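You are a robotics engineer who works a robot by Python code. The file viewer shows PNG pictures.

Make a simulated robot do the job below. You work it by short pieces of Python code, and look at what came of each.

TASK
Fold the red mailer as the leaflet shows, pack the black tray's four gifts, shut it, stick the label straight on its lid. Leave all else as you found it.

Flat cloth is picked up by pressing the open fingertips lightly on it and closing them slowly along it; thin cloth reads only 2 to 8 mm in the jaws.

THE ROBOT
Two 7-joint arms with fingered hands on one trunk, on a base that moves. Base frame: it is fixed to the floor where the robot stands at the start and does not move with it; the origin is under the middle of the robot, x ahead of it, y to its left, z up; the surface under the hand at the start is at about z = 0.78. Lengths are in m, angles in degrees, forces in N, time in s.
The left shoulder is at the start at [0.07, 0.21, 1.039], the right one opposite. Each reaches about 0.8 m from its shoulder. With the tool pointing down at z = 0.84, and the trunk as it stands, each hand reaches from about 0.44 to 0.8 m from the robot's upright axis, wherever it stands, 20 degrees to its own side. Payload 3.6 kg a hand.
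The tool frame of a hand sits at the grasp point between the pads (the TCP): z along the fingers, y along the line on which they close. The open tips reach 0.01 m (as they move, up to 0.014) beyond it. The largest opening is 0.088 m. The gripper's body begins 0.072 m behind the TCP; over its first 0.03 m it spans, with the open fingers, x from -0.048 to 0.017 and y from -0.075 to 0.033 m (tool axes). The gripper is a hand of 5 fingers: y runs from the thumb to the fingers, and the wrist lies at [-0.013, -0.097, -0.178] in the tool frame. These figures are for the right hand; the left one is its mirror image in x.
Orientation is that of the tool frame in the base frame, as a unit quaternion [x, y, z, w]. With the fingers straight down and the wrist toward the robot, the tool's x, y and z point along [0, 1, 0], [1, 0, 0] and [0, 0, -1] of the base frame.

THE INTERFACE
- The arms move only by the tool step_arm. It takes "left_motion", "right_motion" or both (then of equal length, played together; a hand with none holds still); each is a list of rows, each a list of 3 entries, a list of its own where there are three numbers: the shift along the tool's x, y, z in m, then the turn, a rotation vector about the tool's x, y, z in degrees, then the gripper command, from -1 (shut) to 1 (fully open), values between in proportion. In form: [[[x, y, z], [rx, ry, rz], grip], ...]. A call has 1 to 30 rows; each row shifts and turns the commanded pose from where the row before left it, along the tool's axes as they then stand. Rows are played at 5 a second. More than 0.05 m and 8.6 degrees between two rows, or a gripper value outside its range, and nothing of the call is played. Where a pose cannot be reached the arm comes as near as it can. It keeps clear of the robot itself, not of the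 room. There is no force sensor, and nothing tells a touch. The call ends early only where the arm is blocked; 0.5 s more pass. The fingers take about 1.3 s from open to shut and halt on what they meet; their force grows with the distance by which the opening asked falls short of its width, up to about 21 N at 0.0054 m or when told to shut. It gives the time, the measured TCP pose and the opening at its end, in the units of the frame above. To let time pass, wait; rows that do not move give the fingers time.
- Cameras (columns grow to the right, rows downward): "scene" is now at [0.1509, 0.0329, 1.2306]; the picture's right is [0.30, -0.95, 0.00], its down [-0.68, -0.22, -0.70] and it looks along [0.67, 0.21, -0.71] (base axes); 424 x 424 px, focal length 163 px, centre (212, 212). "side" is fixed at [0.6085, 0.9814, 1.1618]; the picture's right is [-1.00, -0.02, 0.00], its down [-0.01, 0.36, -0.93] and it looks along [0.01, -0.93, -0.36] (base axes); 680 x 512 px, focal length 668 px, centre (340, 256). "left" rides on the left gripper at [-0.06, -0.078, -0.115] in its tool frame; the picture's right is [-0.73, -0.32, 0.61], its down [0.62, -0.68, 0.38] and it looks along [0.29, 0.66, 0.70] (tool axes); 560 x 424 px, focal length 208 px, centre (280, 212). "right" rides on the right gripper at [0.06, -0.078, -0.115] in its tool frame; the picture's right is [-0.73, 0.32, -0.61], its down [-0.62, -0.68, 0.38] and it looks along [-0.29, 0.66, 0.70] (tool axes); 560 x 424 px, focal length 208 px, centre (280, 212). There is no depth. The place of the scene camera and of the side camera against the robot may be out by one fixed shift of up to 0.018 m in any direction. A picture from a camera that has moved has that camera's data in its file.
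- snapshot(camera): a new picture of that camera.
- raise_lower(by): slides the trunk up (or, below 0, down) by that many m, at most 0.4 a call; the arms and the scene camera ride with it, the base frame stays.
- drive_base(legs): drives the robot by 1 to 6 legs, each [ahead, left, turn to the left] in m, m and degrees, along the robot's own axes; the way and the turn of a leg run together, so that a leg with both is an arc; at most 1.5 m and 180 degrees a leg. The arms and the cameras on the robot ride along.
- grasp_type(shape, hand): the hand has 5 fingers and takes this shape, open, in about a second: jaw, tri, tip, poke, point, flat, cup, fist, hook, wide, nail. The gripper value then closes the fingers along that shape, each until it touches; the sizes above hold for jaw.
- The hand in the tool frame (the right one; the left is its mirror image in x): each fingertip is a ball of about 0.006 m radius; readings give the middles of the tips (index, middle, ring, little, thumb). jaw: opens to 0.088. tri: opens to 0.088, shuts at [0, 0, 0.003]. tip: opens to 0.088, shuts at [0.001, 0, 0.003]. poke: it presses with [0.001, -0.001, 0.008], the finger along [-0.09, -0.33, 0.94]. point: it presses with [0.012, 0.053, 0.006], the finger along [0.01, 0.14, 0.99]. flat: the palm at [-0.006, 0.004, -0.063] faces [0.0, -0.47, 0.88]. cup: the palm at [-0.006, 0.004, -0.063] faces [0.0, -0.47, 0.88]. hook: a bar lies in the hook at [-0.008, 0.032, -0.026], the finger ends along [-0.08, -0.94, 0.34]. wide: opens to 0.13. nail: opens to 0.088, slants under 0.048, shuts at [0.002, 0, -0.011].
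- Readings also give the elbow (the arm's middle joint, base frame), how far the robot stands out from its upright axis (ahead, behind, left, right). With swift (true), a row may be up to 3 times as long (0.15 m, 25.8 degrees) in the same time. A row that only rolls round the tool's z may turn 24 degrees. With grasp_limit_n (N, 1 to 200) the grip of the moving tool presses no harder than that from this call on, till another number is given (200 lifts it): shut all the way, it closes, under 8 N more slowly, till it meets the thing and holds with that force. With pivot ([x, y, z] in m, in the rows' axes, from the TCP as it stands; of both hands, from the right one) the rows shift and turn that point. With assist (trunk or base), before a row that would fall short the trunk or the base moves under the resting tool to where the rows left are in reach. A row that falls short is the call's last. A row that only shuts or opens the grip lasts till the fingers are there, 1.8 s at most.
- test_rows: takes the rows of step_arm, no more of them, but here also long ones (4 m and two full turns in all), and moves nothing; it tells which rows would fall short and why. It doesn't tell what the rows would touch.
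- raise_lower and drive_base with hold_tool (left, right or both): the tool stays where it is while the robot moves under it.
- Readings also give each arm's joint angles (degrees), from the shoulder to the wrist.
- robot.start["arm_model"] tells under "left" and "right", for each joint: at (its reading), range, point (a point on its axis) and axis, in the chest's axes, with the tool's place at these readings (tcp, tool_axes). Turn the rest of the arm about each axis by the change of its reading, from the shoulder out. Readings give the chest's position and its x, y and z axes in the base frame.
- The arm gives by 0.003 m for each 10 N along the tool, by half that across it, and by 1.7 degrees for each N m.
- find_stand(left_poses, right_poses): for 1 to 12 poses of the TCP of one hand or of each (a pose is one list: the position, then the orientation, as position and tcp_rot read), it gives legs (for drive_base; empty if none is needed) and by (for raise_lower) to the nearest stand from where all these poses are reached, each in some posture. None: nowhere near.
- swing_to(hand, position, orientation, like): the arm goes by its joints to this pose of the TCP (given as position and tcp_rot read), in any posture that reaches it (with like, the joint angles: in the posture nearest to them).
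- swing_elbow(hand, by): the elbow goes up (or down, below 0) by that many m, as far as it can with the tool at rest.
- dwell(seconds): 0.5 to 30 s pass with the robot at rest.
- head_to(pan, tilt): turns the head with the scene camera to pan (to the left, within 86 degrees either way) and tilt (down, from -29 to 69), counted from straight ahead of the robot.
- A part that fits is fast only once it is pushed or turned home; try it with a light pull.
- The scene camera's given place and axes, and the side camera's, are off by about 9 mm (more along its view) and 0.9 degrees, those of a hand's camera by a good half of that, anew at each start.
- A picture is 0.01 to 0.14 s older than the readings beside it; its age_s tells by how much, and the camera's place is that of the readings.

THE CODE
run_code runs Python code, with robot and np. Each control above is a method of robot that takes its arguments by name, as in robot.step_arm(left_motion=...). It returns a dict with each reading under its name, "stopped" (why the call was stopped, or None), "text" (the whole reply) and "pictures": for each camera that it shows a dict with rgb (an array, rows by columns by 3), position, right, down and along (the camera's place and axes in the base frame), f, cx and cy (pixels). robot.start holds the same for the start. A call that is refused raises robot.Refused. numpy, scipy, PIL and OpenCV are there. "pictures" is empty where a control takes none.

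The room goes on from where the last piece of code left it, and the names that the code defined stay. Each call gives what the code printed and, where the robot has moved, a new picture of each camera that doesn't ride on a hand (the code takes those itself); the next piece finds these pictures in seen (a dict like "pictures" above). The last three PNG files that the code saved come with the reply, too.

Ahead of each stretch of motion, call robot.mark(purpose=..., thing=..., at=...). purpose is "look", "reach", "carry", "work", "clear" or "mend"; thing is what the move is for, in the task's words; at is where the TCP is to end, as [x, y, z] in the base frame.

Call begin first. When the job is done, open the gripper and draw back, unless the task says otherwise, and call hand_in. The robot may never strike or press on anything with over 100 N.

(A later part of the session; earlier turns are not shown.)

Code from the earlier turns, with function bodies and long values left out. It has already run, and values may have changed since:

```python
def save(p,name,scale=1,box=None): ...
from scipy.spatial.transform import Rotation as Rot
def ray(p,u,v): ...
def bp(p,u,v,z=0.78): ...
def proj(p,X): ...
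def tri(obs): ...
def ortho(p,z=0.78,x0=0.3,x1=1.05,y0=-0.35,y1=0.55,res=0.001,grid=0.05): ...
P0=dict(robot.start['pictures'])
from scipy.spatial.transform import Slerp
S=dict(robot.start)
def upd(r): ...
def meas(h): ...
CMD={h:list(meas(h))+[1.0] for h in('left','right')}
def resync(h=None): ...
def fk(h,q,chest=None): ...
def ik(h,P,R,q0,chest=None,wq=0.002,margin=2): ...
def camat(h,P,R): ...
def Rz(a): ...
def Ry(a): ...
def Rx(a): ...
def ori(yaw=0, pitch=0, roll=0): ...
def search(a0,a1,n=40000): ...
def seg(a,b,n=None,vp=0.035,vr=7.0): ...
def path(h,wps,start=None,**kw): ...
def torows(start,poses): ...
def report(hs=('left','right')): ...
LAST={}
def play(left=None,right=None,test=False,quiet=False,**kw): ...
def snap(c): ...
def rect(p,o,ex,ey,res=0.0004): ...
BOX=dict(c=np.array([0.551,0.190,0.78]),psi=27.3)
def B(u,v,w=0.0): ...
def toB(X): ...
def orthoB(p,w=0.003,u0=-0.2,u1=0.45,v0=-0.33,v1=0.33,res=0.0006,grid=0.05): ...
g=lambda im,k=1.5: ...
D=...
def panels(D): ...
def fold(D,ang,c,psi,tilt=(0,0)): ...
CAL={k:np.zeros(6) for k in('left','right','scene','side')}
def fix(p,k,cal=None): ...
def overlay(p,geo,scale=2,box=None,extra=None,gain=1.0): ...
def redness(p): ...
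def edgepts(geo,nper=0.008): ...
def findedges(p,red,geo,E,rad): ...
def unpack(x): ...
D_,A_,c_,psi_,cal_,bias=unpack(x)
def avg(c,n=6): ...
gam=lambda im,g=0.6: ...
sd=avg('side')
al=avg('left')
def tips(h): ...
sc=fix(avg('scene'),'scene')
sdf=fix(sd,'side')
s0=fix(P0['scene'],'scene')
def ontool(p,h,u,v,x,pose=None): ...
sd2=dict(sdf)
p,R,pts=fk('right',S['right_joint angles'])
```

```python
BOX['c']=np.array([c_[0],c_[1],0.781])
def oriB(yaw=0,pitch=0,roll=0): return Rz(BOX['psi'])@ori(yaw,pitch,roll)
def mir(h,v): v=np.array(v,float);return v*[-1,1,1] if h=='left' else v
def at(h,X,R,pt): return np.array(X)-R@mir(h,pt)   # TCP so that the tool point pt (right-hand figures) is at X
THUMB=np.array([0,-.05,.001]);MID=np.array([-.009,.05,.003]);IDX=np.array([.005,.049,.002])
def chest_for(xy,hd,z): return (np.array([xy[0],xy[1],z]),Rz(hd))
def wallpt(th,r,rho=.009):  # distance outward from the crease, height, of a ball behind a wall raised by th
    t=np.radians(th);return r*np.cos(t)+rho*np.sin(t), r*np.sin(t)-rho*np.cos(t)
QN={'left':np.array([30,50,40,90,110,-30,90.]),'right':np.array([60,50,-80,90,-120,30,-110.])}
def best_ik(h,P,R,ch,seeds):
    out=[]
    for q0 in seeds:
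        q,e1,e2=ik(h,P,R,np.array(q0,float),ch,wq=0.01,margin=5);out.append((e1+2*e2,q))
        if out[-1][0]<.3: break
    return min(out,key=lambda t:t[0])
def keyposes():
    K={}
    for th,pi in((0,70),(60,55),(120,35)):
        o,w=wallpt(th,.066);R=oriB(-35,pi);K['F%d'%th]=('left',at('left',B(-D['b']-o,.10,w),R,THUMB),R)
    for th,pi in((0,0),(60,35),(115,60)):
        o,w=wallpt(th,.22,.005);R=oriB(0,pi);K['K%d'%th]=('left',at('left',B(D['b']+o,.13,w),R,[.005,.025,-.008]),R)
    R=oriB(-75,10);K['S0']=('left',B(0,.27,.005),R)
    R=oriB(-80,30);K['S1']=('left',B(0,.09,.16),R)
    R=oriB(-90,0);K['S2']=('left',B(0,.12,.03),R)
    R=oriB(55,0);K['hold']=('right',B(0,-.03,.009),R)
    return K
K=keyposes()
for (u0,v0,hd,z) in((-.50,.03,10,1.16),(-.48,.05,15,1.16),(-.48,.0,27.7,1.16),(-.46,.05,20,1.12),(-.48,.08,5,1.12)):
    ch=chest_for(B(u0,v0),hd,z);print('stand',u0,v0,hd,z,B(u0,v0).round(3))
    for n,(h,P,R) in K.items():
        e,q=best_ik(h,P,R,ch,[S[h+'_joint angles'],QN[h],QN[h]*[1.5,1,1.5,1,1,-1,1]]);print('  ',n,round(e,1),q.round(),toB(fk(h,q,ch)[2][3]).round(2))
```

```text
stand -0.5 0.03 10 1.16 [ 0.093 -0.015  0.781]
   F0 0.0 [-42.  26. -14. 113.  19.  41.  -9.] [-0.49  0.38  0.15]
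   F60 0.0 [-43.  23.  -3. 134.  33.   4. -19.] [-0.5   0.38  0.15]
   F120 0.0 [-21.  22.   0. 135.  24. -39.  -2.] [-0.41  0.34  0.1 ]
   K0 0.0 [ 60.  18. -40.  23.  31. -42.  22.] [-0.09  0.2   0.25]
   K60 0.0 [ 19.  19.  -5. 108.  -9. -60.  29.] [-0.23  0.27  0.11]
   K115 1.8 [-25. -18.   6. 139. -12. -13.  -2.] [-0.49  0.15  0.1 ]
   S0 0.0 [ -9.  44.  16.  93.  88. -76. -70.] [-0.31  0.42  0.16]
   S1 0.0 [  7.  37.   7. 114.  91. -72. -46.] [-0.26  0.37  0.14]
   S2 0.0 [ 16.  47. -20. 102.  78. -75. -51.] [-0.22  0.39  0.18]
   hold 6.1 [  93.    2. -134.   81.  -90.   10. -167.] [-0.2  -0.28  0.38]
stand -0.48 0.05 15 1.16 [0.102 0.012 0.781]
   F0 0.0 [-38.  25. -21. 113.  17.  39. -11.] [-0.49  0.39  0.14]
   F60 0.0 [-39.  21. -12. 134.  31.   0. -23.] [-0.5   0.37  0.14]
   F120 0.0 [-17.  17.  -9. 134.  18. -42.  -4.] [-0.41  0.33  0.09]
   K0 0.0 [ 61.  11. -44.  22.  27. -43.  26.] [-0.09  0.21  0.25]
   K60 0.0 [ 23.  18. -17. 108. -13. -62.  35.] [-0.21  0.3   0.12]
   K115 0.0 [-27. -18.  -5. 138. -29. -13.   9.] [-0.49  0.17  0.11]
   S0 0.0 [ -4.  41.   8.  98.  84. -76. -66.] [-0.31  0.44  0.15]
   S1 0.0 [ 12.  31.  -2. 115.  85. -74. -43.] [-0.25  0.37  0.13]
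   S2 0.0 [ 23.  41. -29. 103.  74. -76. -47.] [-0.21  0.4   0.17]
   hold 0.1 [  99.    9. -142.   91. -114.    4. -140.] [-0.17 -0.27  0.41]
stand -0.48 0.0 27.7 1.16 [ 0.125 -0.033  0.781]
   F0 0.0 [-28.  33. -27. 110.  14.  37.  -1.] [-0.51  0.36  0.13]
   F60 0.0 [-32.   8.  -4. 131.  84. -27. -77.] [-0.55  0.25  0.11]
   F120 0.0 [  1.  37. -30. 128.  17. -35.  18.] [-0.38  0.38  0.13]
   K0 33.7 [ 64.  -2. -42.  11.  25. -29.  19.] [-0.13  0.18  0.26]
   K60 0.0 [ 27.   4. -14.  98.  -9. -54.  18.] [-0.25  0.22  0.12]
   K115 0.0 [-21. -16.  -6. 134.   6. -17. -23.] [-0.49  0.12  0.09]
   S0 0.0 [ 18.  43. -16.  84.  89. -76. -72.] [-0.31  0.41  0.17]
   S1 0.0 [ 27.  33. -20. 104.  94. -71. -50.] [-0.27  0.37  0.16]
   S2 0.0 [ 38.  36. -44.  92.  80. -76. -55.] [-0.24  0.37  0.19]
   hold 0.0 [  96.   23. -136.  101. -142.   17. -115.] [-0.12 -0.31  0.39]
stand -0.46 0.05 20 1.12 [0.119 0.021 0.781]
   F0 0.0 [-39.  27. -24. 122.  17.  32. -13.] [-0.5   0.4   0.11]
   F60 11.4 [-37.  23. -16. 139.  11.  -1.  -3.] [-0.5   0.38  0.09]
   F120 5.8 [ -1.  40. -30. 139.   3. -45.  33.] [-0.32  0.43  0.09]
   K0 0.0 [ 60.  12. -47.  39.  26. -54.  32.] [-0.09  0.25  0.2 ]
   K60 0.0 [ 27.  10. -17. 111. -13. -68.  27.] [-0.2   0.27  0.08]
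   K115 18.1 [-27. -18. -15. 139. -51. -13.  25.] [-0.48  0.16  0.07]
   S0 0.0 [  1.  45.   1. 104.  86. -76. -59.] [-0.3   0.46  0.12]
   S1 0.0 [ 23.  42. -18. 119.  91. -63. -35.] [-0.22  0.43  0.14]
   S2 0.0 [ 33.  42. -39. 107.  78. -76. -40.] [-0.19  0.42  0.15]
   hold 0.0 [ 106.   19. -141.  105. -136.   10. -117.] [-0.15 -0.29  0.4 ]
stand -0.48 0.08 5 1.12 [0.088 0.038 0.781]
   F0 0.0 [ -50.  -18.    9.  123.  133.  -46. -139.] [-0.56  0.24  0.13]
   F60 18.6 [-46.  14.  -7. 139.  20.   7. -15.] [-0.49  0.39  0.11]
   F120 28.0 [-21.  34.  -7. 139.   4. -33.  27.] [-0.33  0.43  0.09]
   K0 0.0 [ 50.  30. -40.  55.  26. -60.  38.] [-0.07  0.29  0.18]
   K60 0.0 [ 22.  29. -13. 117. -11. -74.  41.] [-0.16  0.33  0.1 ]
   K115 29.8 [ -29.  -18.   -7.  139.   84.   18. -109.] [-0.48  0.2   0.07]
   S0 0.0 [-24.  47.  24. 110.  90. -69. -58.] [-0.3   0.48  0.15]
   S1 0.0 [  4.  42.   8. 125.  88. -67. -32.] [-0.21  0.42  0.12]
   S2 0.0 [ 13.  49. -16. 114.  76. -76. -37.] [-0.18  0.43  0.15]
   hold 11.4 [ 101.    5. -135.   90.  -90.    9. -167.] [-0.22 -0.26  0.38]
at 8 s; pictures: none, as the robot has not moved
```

```python
def handmodel(h,g=1.0,tipsT=None):
    # spheres (centre in tool frame, radius, name) for the jaw shape
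    s=(1-g)/2;out=[]
    def cap(a,b,ra,rb,n,k=4):
        for t in np.linspace(0,1,k): out.append((np.array(a)*(1-t)+np.array(b)*t,ra*(1-t)+rb*t,n))
    T=[np.array(a)*(1-s)+np.array(b)*s for a,b in(([.005,.049,.002],[.005,.006,.003]),([-.009,.05,.003],[-.009,.006,.003]),([-.023,.05,0],[-.023,.006,0]),([-.036,.048,-.016],[-.036,.008,-.01]),([0,-.05,.001],[0,-.007,.003]))]
    if tipsT is not None: T=[mir(h,t) for t in tipsT]
    for n,M,t,L1,L2 in zip('imrl',([.007,.028,-.071],[-.009,.031,-.071],[-.023,.025,-.070],[-.037,.016,-.071]),T,(.041,.043,.039,.033),(.039,.040,.038,.031)):
        M=np.array(M);d=t-M;L=np.linalg.norm(d);e=d/L;L_=min(L,L1+L2-1e-4);a=(L1*L1-L2*L2+L_*L_)/(2*L_)*L/L_;hh=np.sqrt(max(L1*L1-(a*L_/L)**2,0))
        nn=np.array([0,e[2],-e[1]]);Pp=M+e*a+nn*hh;Dp=Pp+(t-Pp)*.6+nn*hh*.25
        cap(M,Pp,.009,.008,n,5);cap(Pp,Dp,.008,.007,n);cap(Dp,t,.007,.0065,n+'t')
    tb=np.array([.003,-.020,-.082]);tm=np.array([0,-.033+.010*s,-.045]);ti=np.array([0,-.043+.026*s,-.019+.002*s])
    cap(tb,tm,.014,.011,'th',5);cap(tm,ti,.010,.009,'th');cap(ti,T[4],.009,.007,'tht')
    for x in(.004,-.015,-.034):
        cap([x,.022,-.075],[x*.6-.005,-.035,-.103],.012,.022,'palm',5)
    out.append((np.array([-.013,-.051,-.122]),.033,'ring'));out.append((np.array([-.013,-.066,-.148]),.035,'wrist'));out.append((np.array([-.013,-.09,-.172]),.048,'wrist'))
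    cap([.02,-.06,-.13],[.062,-.084,-.124],.010,.019,'cam')
    return np.array([mir(h,o[0]) for o in out]),np.array([o[1] for o in out]),[o[2] for o in out]
def polydist(C,X):
    n=np.cross(X[1]-X[0],X[-1]-X[0]);n/=np.linalg.norm(n);d=(C-X[0])@n;ins=np.ones(len(C),bool);best=np.full(len(C),9.)
    for i in range(len(X)):
        a,b=X[i],X[(i+1)%len(X)];e=b-a
        if e@e<1e-12: continue
        ins&=(np.cross(e,C-a)@n)>=-1e-9
        t=np.clip((C-a)@e/(e@e),0,1);best=np.minimum(best,np.linalg.norm(C-a-t[:,None]*e,axis=1))
    return np.where(ins,np.abs(d),best)
LEAF=np.array([[.585,-.155,.78],[.735,-.535,.78],[.868,-.485,1.045],[.718,-.105,1.045]])
def spheres(h,pose,tipsT=None):
    C,r,n=handmodel(h,pose[2],tipsT);return C@pose[1].T+pose[0],r,n
def clear(h,pose,ang=None,lim=.012,tipsT=None,other=None,table=True):
    C,r,n=spheres(h,pose,tipsT);res=[]
    polys={k:v[0]-v[2]*.001 for k,v in fold(D,ang,BOX['c'],BOX['psi'])[0].items()} if ang is not None else {}
    polys['leaf']=LEAF
    if table: polys['table']=np.array([[.258,.53,.778],[.713,-.68,.778],[1.36,-.44,.778],[.905,.77,.778]])
    for k,X in polys.items():
        d=polydist(C,X)-r-.001;i=d.argmin()
        if d[i]<lim: res.append('%s~%s %.0f'%(k,n[i],d[i]*1000))
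    if other is not None:
        C2,r2,n2=spheres('right' if h=='left' else 'left',other);d=np.linalg.norm(C[:,None]-C2[None],axis=2)-r[:,None]-r2[None];i,j=np.unravel_index(d.argmin(),d.shape)
        if d[i,j]<.04: res.append('OTHER %s~%s %.0f'%(n[i],n2[j],d[i,j]*1000))
    return res
print(fk('right',S['right_joint angles'])[0],S['right_position'])
HOLD=(B(-.003,-.05,.009),oriB(45,0),-0.1)
for ang in({'F':0},{'F':90},{'F':120},{'F':90,'K':100},{'F':90,'K':115}):print(ang,clear('right',HOLD,ang))
def Fpose(th,r,pi,v=.095):
    o,w=wallpt(th,r,.010);R=oriB(-35,pi);return (at('left',B(-D['b']-o,v,w),R,THUMB),R,1.0)
for th,r,pi in((-6,.067,80),(0,.067,80),(30,.064,72),(60,.06,64),(90,.06,56),(120,.06,50)):
    print(th,clear('left',Fpose(th,r,pi),{'F':max(th,0)},other=HOLD))
ST=(B(-.465,.05)[:2],15.0)
def rel(pose,st=ST):
    # where a pose, meant for the new stand, lies while the robot still stands here
    x,y,hd=S['robot x, y, heading'];Rr=Rz(hd-st[1]);return (Rr@(pose[0]-[*st[0],0])+[x,y,0],Rr@pose[1],pose[2])
preR=(HOLD[0]+[0,0,.09],HOLD[1],HOLD[2]);f0=Fpose(-6,.067,80);preL=(f0[0]+Rz(BOX['psi'])@[-.05,.03,0.0],f0[1],1.0)
pR=path('right',[rel(preR)]);pL=path('left',[rel(preL)]);n=max(len(pR),len(pL));print(n,rel(preR)[0],rel(preL)[0])
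pR=path('right',[rel(preR)+(n,)]);pL=path('left',[rel(preL)+(n,)])
for i in range(0,n,2):print(i,clear('right',pR[i],{},.05),clear('left',pL[i],{},.03))
r=play(pL,pR,test=True)
```

```text
[ 0.63635172 -0.53184659  0.91638046] [0.6384, -0.5313, 0.9137]
{'F': 0} ['base~mt -0', 'table~mt 2']
{'F': 90} ['base~mt -0', 'table~mt 2']
{'F': 120} ['base~mt -0', 'table~mt 2']
{'F': 90, 'K': 100} ['base~mt -0', 'table~mt 2']
{'F': 90, 'K': 115} ['base~mt -0', 'K~l 4', 'lid~palm -4', 'T~wrist 7', 'Dr~wrist 4', 'table~mt 2']
-6 ['F~th -2', 'eFl~th 9', 'table~tht 8']
0 ['F~tht -7', 'eFl~th 10', 'table~tht 3']
30 ['F~tht -3', 'eFl~th 12']
60 ['F~tht 1']
90 ['F~tht 1']
120 ['F~tht 1']
16 [0.47187855 0.00285711 0.88      ] [0.24819567 0.12716957 0.81346541]
0 [] []
2 [] []
4 [] []
6 [] []
8 [] []
10 [] []
12 [] []
14 [] []
left hand would fall short: row 3, 4, 5, 6, 7, 8, 9, 10, 11, 12, 13, 14, 15, 16 (row 3: joint 4 at its end (1 is at the shoulder); short by 0.005 m and 1.0 degrees; another posture of the arm reaches the last pose; with assist the robot looks for a place from which the rows are in reach)
left fingertips at the last pose, as now bent (base frame): [[0.255, 0.118, 0.863], [0.261, 0.131, 0.864], [0.264, 0.145, 0.864], [0.254, 0.163, 0.865], [0.241, 0.13, 0.765]]
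right fingertips at the last pose, as now bent (base frame): [[0.492, 0.046, 0.879], [0.505, 0.04, 0.879], [0.517, 0.032, 0.882], [0.526, 0.024, 0.898], [0.444, -0.04, 0.88]]
at 8 s; pictures: scene, side
```

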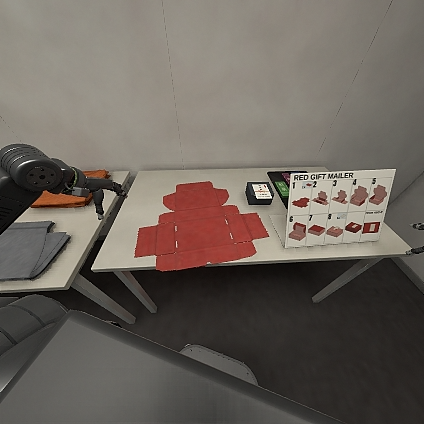

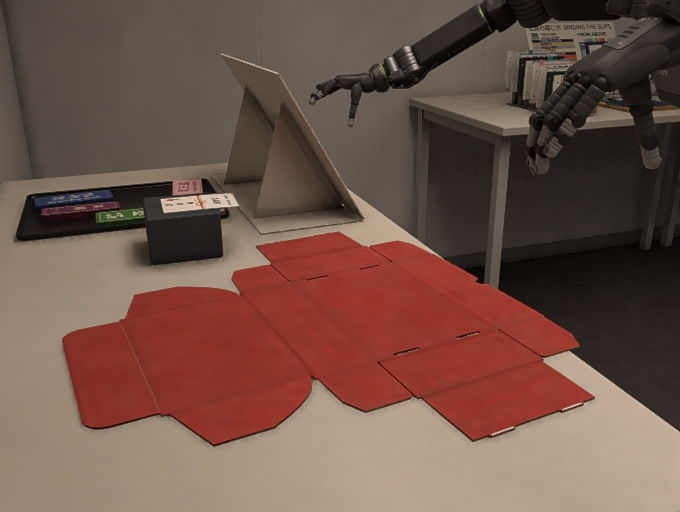

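```python
def resample(poses,start,n):
    al=[tuple(start)]+list(poses)
    d=np.r_[0,np.cumsum([max(np.linalg.norm(b[0]-a[0])/.04,np.degrees(Rot.from_matrix(a[1].T@b[1]).magnitude())/8,abs(a[2]-b[2])/.4,1e-6) for a,b in zip(al,al[1:])])]
    sl=Slerp(d,Rot.from_matrix([a[1] for a in al]));out=[]
    for t in np.linspace(0,d[-1],n+1)[1:]:
        out.append((np.array([np.interp(t,d,[a[0][k] for a in al]) for k in range(3)]),sl(min(t,d[-1])).as_matrix(),float(np.interp(t,d,[a[2] for a in al]))))
    return out
def smooth(h,wps,n=None,start=None,speed=1.0,rounds=2):
    # polyline through the waypoints with its corners cut a little
    st=tuple(start or CMD[h]);al=[st]
    for w in wps: al.append((np.array(w[0],float) if w[0] is not None else al[-1][0],w[1] if len(w)>1 and w[1] is not None else al[-1][1],w[2] if len(w)>2 and w[2] is not None else al[-1][2]))
    def mix(a,b,s): return (a[0]*(1-s)+b[0]*s,a[1]@Rot.from_rotvec(Rot.from_matrix(a[1].T@b[1]).as_rotvec()*s).as_matrix(),a[2]*(1-s)+b[2]*s)
    for r_ in range(rounds):
        o=[al[0]]
        for i in range(1,len(al)-1): o+=[mix(al[i],al[i-1],.2),mix(al[i],al[i+1],.2)]
        al=o+[al[-1]]
    L=sum(max(np.linalg.norm(b[0]-a[0])/.04,np.degrees(Rot.from_matrix(a[1].T@b[1]).magnitude())/8,abs(a[2]-b[2])/.4) for a,b in zip(al,al[1:]))
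    return resample(al[1:],st,max(n or 0,int(np.ceil(L/speed))))
HOLD=(B(-.005,-.05,.0095),oriB(20,0),-0.1)
for ang in({'F':120},):print(ang,clear('right',HOLD,ang))
def Fpose(th,r,pi,v=.095,rho=.010):
    o,w=wallpt(th,r,rho);R=oriB(-35,pi);return (at('left',B(-D['b']-o,v,w),R,THUMB),R,1.0)
f0=Fpose(0,.068,80,rho=.024);preL=(f0[0]+Rz(BOX['psi'])@[-.03,.015,0.0],f0[1],1.0)
wR=[([.54,-.2,.92],ori(25,12,6),.5),(HOLD[0]+[0,0,.06],HOLD[1],-.1),(HOLD[0]+[0,0,.012],HOLD[1],-.1)]
wL=[([.40,.37,.91],ori(-2,22)),([.36,.28,.86],ori(-5,55)),preL]
pR=smooth('right',wR);pL=smooth('left',wL);n=max(len(pR),len(pL));pR=smooth('right',wR,n);pL=smooth('left',wL,n);print(n)
for i in range(0,n):print(i,clear('right',pR[i],{},.03),clear('left',pL[i],{},.025,other=pR[i]))
fL=[Fpose(th,r,pi) for th,r,pi in((0,.068,80),(30,.064,72),(60,.06,64),(90,.06,56),(120,.06,50))]
r=play(pL+fL,pR,test=True)
```

```text
{'F': 120} ['base~mt -0', 'F~th 6', 'table~mt 2']
19
0 [] []
1 [] []
2 [] []
3 [] []
4 [] []
5 [] []
6 [] []
7 [] []
8 [] []
9 [] []
10 [] []
11 [] []
12 [] []
13 [] ['eFl~tht 21']
14 [] ['eFl~tht 11', 'table~tht 24']
15 [] ['F~tht 18', 'eFl~tht 5', 'table~tht 23']
16 [] ['F~tht 9', 'eFl~tht 7']
17 [] ['F~tht 14', 'eFl~tht 16']
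18 ['base~mt 12', 'table~mt 14'] ['F~tht 24']
every row is in reach
left fingertips at the last pose, as now bent (base frame): [[0.511, 0.232, 0.916], [0.515, 0.246, 0.916], [0.514, 0.26, 0.918], [0.502, 0.274, 0.926], [0.448, 0.245, 0.84]]
right fingertips at the last pose, as now bent (base frame): [[0.597, 0.183, 0.802], [0.608, 0.175, 0.801], [0.618, 0.165, 0.804], [0.627, 0.155, 0.82], [0.534, 0.107, 0.803]]
at 8 s; pictures: scene, side
```

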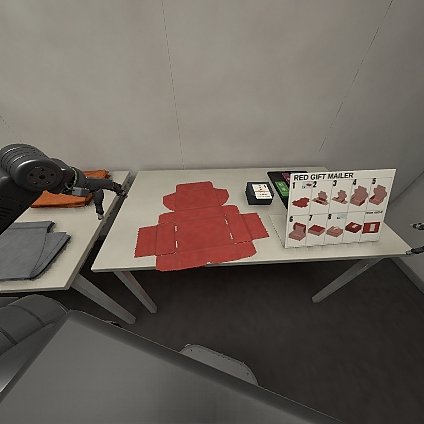

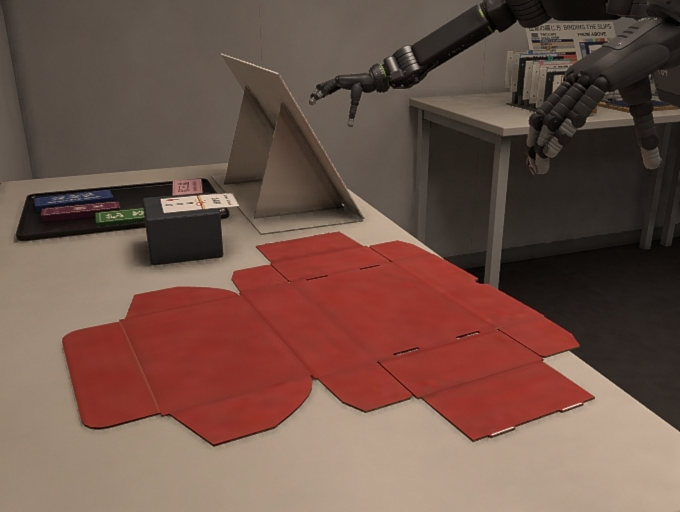

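```python
wL=[([.395,.37,.91],ori(-2,22)),([.335,.275,.865],ori(-5,55)),preL]
pR=smooth('right',wR,20);pL=smooth('left',wL,20)
print([clear('left',p,{},.02) for p in pL[12:]])
robot.mark(purpose='reach',thing='red mailer: base panel and front wall',at=preL[0].tolist())
r=play(pL,pR)
def look(cams=('left','right','side'),ang=None,sc=2,names='abc',gain=1.2,boxes={}):
    geo=fold(D,ang,BOX['c'],BOX['psi'],BOX.get('tilt',(0,0)))[0] if ang is not None else None
    for c,n in zip(cams,names):
        p=fix(snap(c),c);LAST[c+'_f']=p
        bx=boxes.get(c);s=sc if bx is None else min(1300/(bx[2]-bx[0]),1100/(bx[3]-bx[1]))
        q=dict(p);q['rgb']=gam(p['rgb'],.75)
        save(overlay(q,geo,s,bx,extra=np.r_[tips('left'),tips('right')]),n+'.png')
look(ang={})
print(S['right_fingertips'],S['chest position'])
```

```text
[[], [], [], [], ['eFl~tht 16'], ['F~tht 16', 'eFl~tht 15'], ['F~tht 17', 'eFl~tht 19'], []]
left pos [0.3436 0.2026 0.8089] err mm [-1.1  0.5  2.5] deg [0.1 0.  0. ] open 0.0881 q [-37.  12.  -6. 101.   9.  54.  -2.]
right pos [0.5662 0.1443 0.804 ] err mm [-2.4  0.2  1.5] deg [ 0.1 -0.1  0.3] open 0.0398 q [  80.   -3. -112.   60. -108.   32. -150.]
[[0.0049, 0.0255, 0.0045], [-0.0091, 0.0262, 0.0038], [-0.0229, 0.0269, -0.0003], [-0.0358, 0.0278, -0.0101], [0.0, -0.027, 0.0027]] [0.002, 0.0014, 1.1585]
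at 13 s; pictures: scene, side, a.png, b.png, c.png
```

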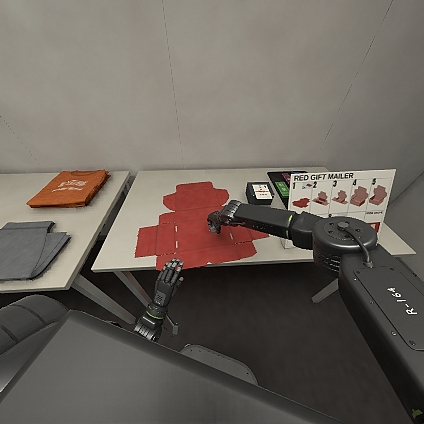

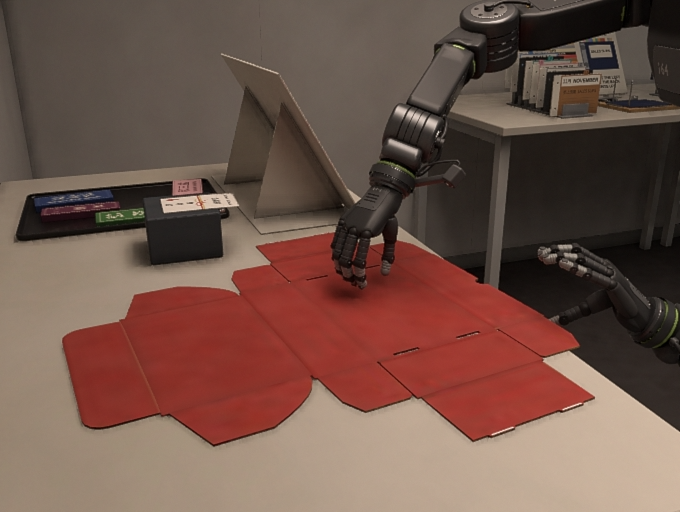

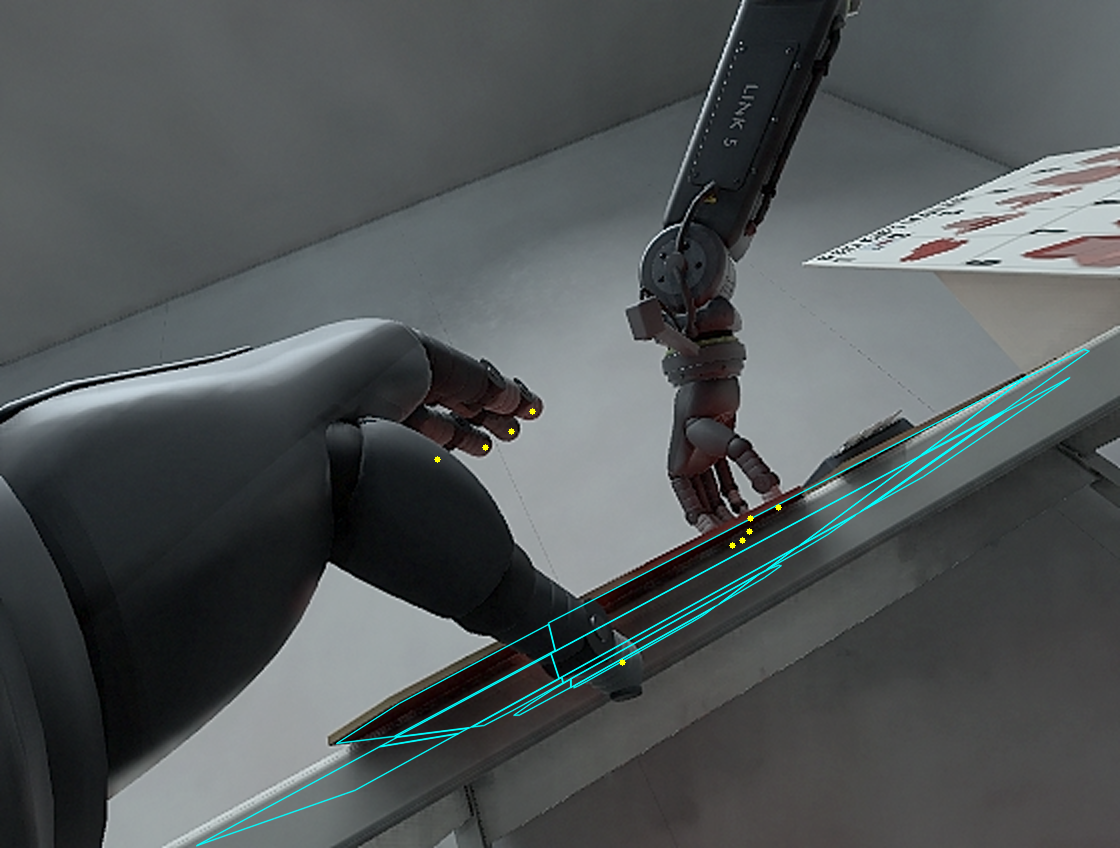

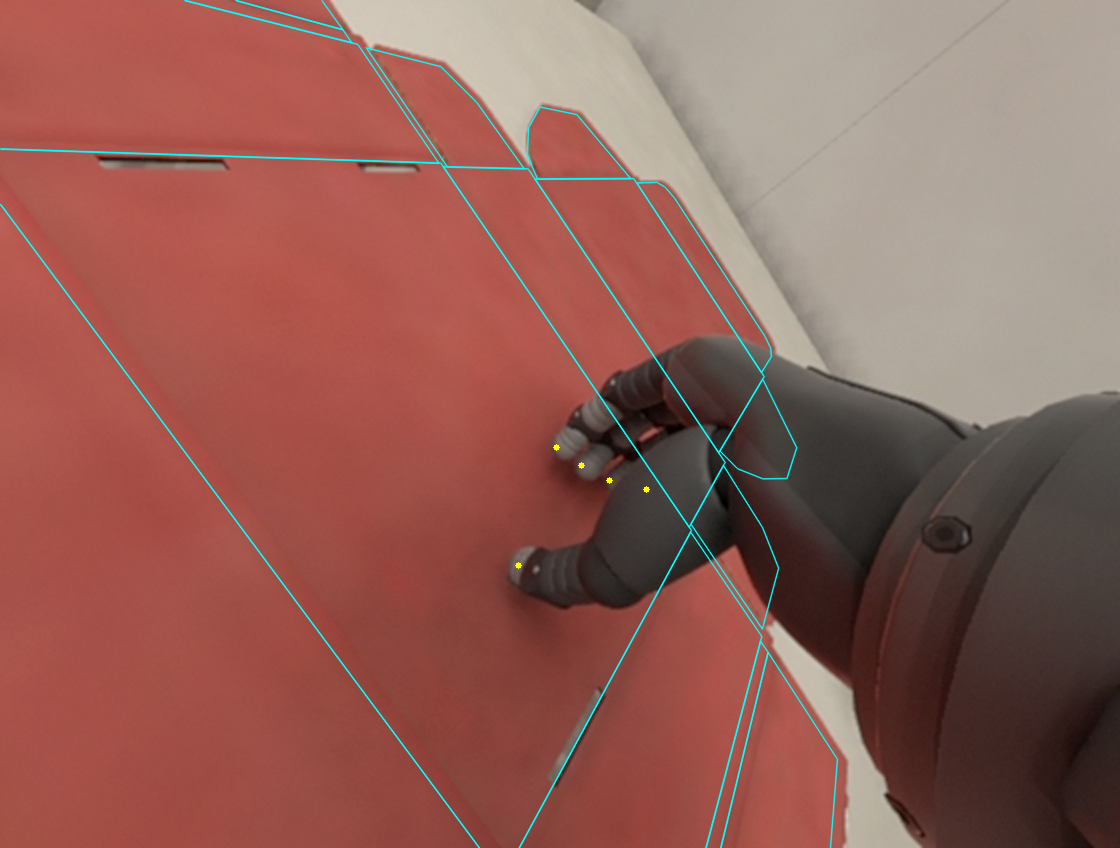

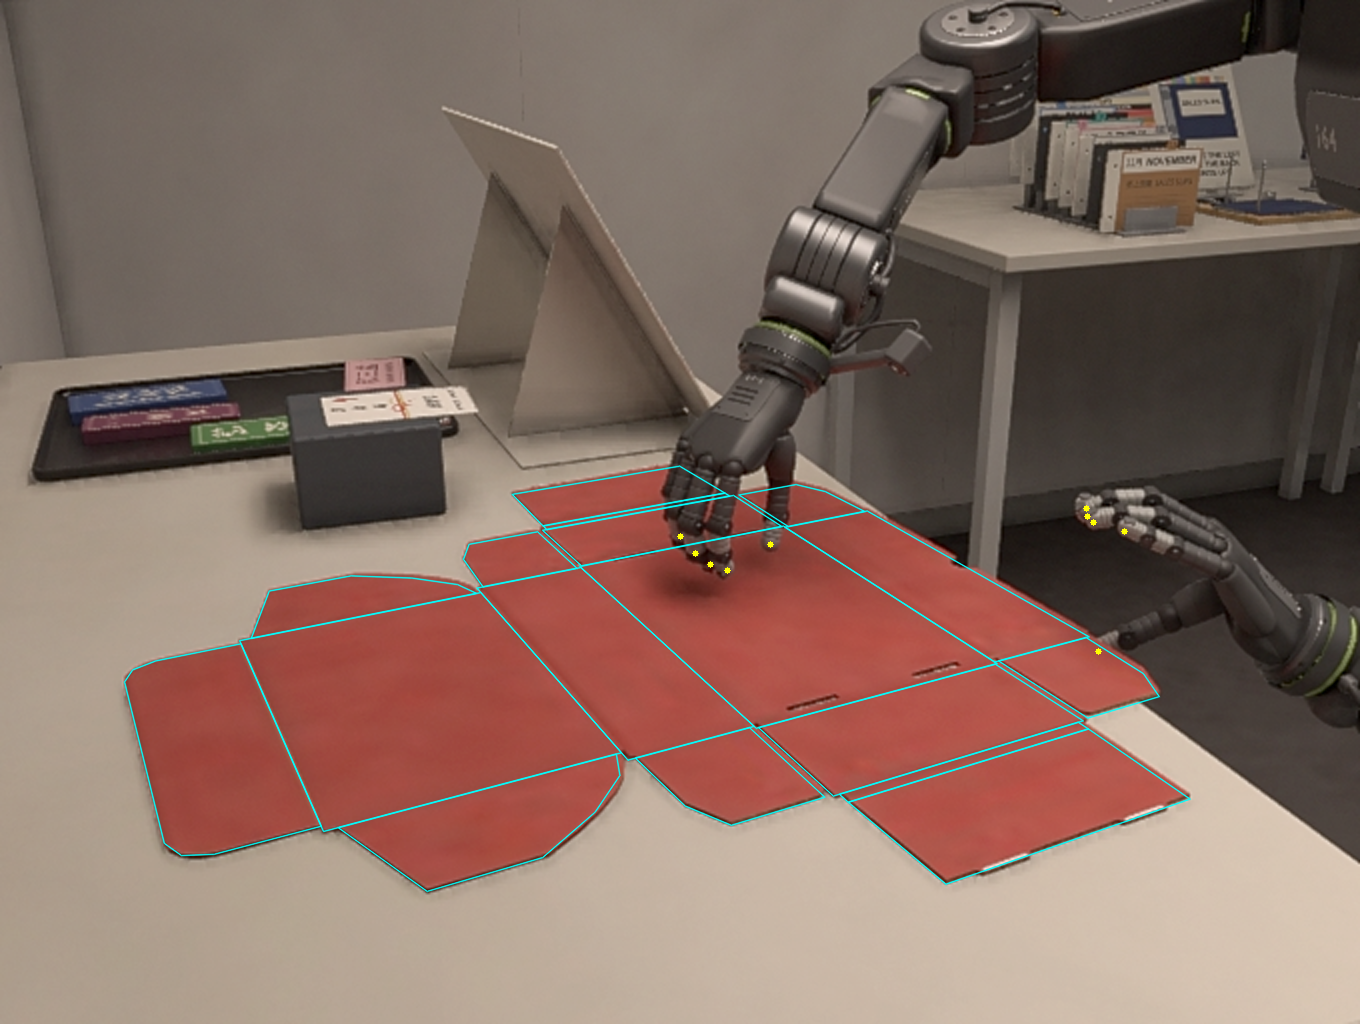

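```python
V2=[('right',LAST['right']),('left',LAST['left'])]
BOX['c'][2]=0.7835
robot.mark(purpose='reach',thing='red mailer: base panel and front wall',at=Fpose(0,.068,80,rho=.02)[0].tolist())
pR=path('right',[(CMD['right'][0]-[0,0,.009],None,None,1),(CMD['right'][0]-[0,0,.0135],None,None,2)])
f0=Fpose(0,.067,80,rho=.024)
pL=path('left',[f0+(3,)])
r=play(pL,pR);print(S['right_fingertips'])
t=robot.test_rows(right_motion=[[[0,0,0],[0,0,0],-0.1]]);print(t['text'],tips('right').round(4))
look(('left','side'),ang={},boxes={'left':(140,220,460,424),'side':(300,200,680,420)})
```

```text
left pos [0.3776 0.203  0.8115] err mm [-1.5 -0.3  2.6] deg [0.1 0.  0. ] open 0.0881 q [-32.  12.  -6. 100.   9.  51.  -2.]
right pos [0.5672 0.1435 0.7925] err mm [-1.4 -0.6  3.5] deg [ 0.1 -0.4  0.3] open 0.0401 q [  76.   -2. -106.   58. -112.   34. -153.]
[[0.0049, 0.0255, 0.0045], [-0.0088, 0.0261, 0.0034], [-0.0229, 0.0269, -0.0003], [-0.0358, 0.0278, -0.0101], [-0.0004, -0.0265, 0.0023]]
every row is in reach
right fingertips at the last pose, as now bent (base frame): [[0.581, 0.166, 0.787], [0.592, 0.157, 0.788], [0.603, 0.148, 0.791], [0.613, 0.14, 0.801], [0.549, 0.124, 0.789]] [[0.5806 0.1657 0.7881]
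 [0.5912 0.157  0.7893]
 [0.6022 0.1482 0.7931]
 [0.6123 0.1402 0.8029]
 [0.5498 0.1235 0.79  ]]
at 14 s; pictures: scene, side, a.png, b.png
```

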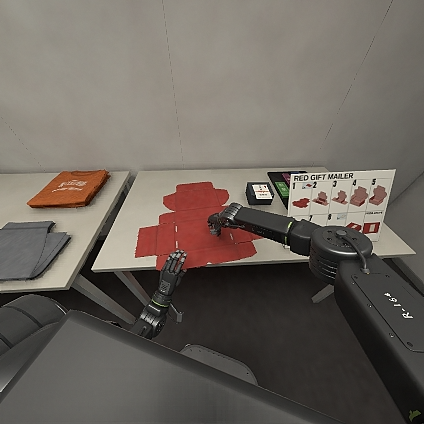

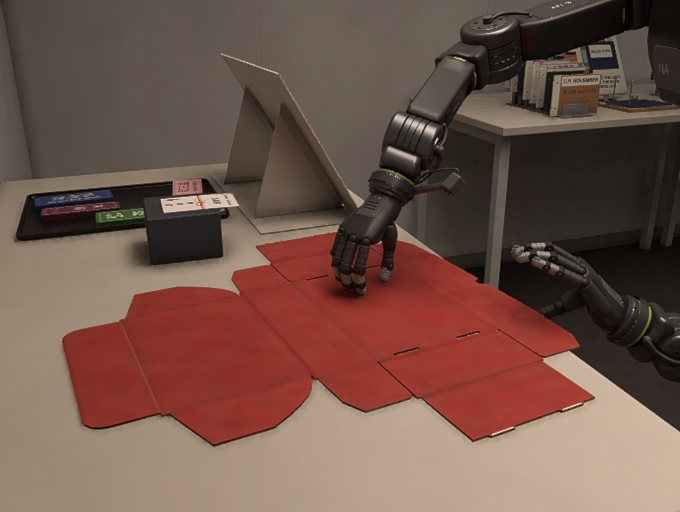

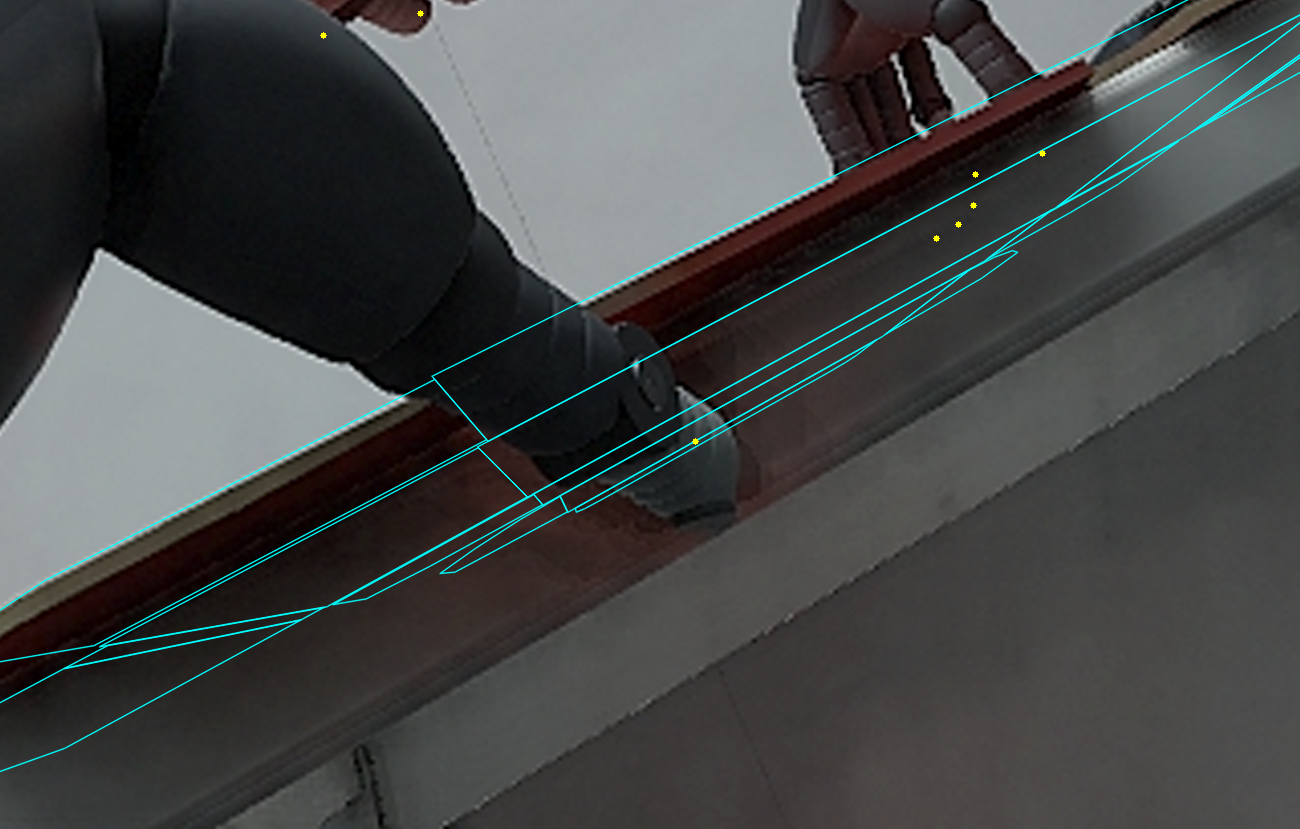

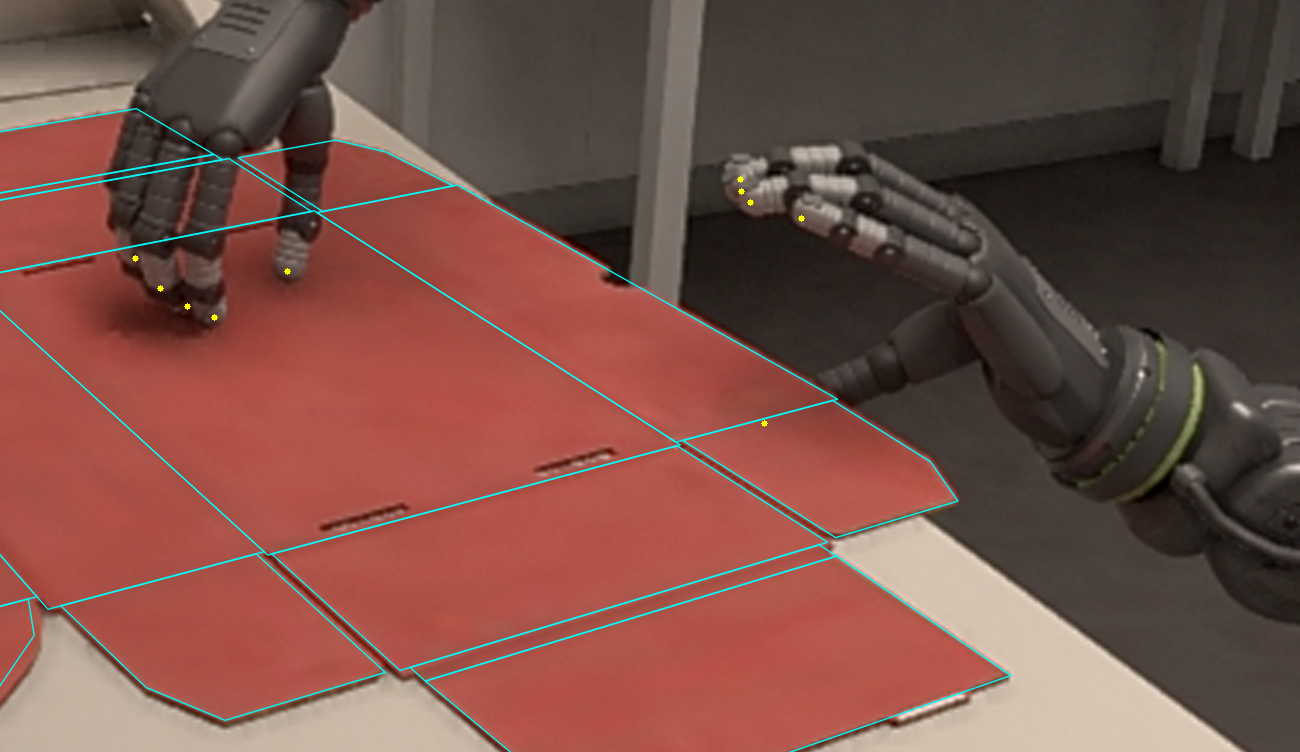

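```python
import re,ast
def truecmd(h,apply=True):
    t=robot.test_rows(**{h+'_motion':[[[0,0,0],[0,0,0],float(CMD[h][2])]]})['text']
    X=np.array(ast.literal_eval(re.search(r'\(base frame\): (\[\[.*?\]\])',t).group(1)))
    P=(X-np.array(S[h+'_fingertips'])@CMD[h][1].T).mean(0);d=P-CMD[h][0]
    if apply: CMD[h][0]=P
    return (d*1000).round(1)
print(truecmd('left'),truecmd('right'))
def Fp(th):
    return Fpose(th,np.interp(th,[0,30,60],[.067,.064,.060]),np.interp(th,[0,30,60,90,130],[80,73,66,58,50]),rho=np.interp(th,[0,30,60],[.016,.012,.009]))
robot.mark(purpose='work',thing='red mailer: front wall',at=Fp(110)[0].tolist())
pL=[Fp(t) for t in(0,8,18,29,40,52,64,76,88,98,105,110,110)]
pR=path('right',[(CMD['right'][0]-[0,0,.0015],None,None,1)])
r=play(pL,pR)
look(('side',),ang={'F':110},boxes={'side':(300,160,680,420)},names='a')
r=play([Fp(t) for t in(100,88,76,66)])
look(('side','right'),ang={'F':85},boxes={'side':(300,160,680,420)},names='bc')
```

```text
[-1.4 -0.1  2.1] [-1.1 -0.4  2.2]
left pos [0.4696 0.2374 0.8851] err mm [-0.2 -0.1  1.1] deg [-0.1  0.  -0.4] open 0.0859 q [-23.  18.   3. 126.  16. -11.   1.]
right pos [0.5684 0.1438 0.7932] err mm [0.9 0.1 3.5] deg [-0.  -0.1  0.3] open 0.0414 q [  74.   -2. -104.   58. -113.   36. -154.]
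left pos [0.4226 0.2175 0.8804] err mm [ 0.2 -0.1  0.2] deg [-0.1 -0.2  0. ] open 0.0859 q [-33.  14.   1. 124.  14.  11.  -1.]
at 18 s; pictures: scene, side, a.png, b.png, c.png
```

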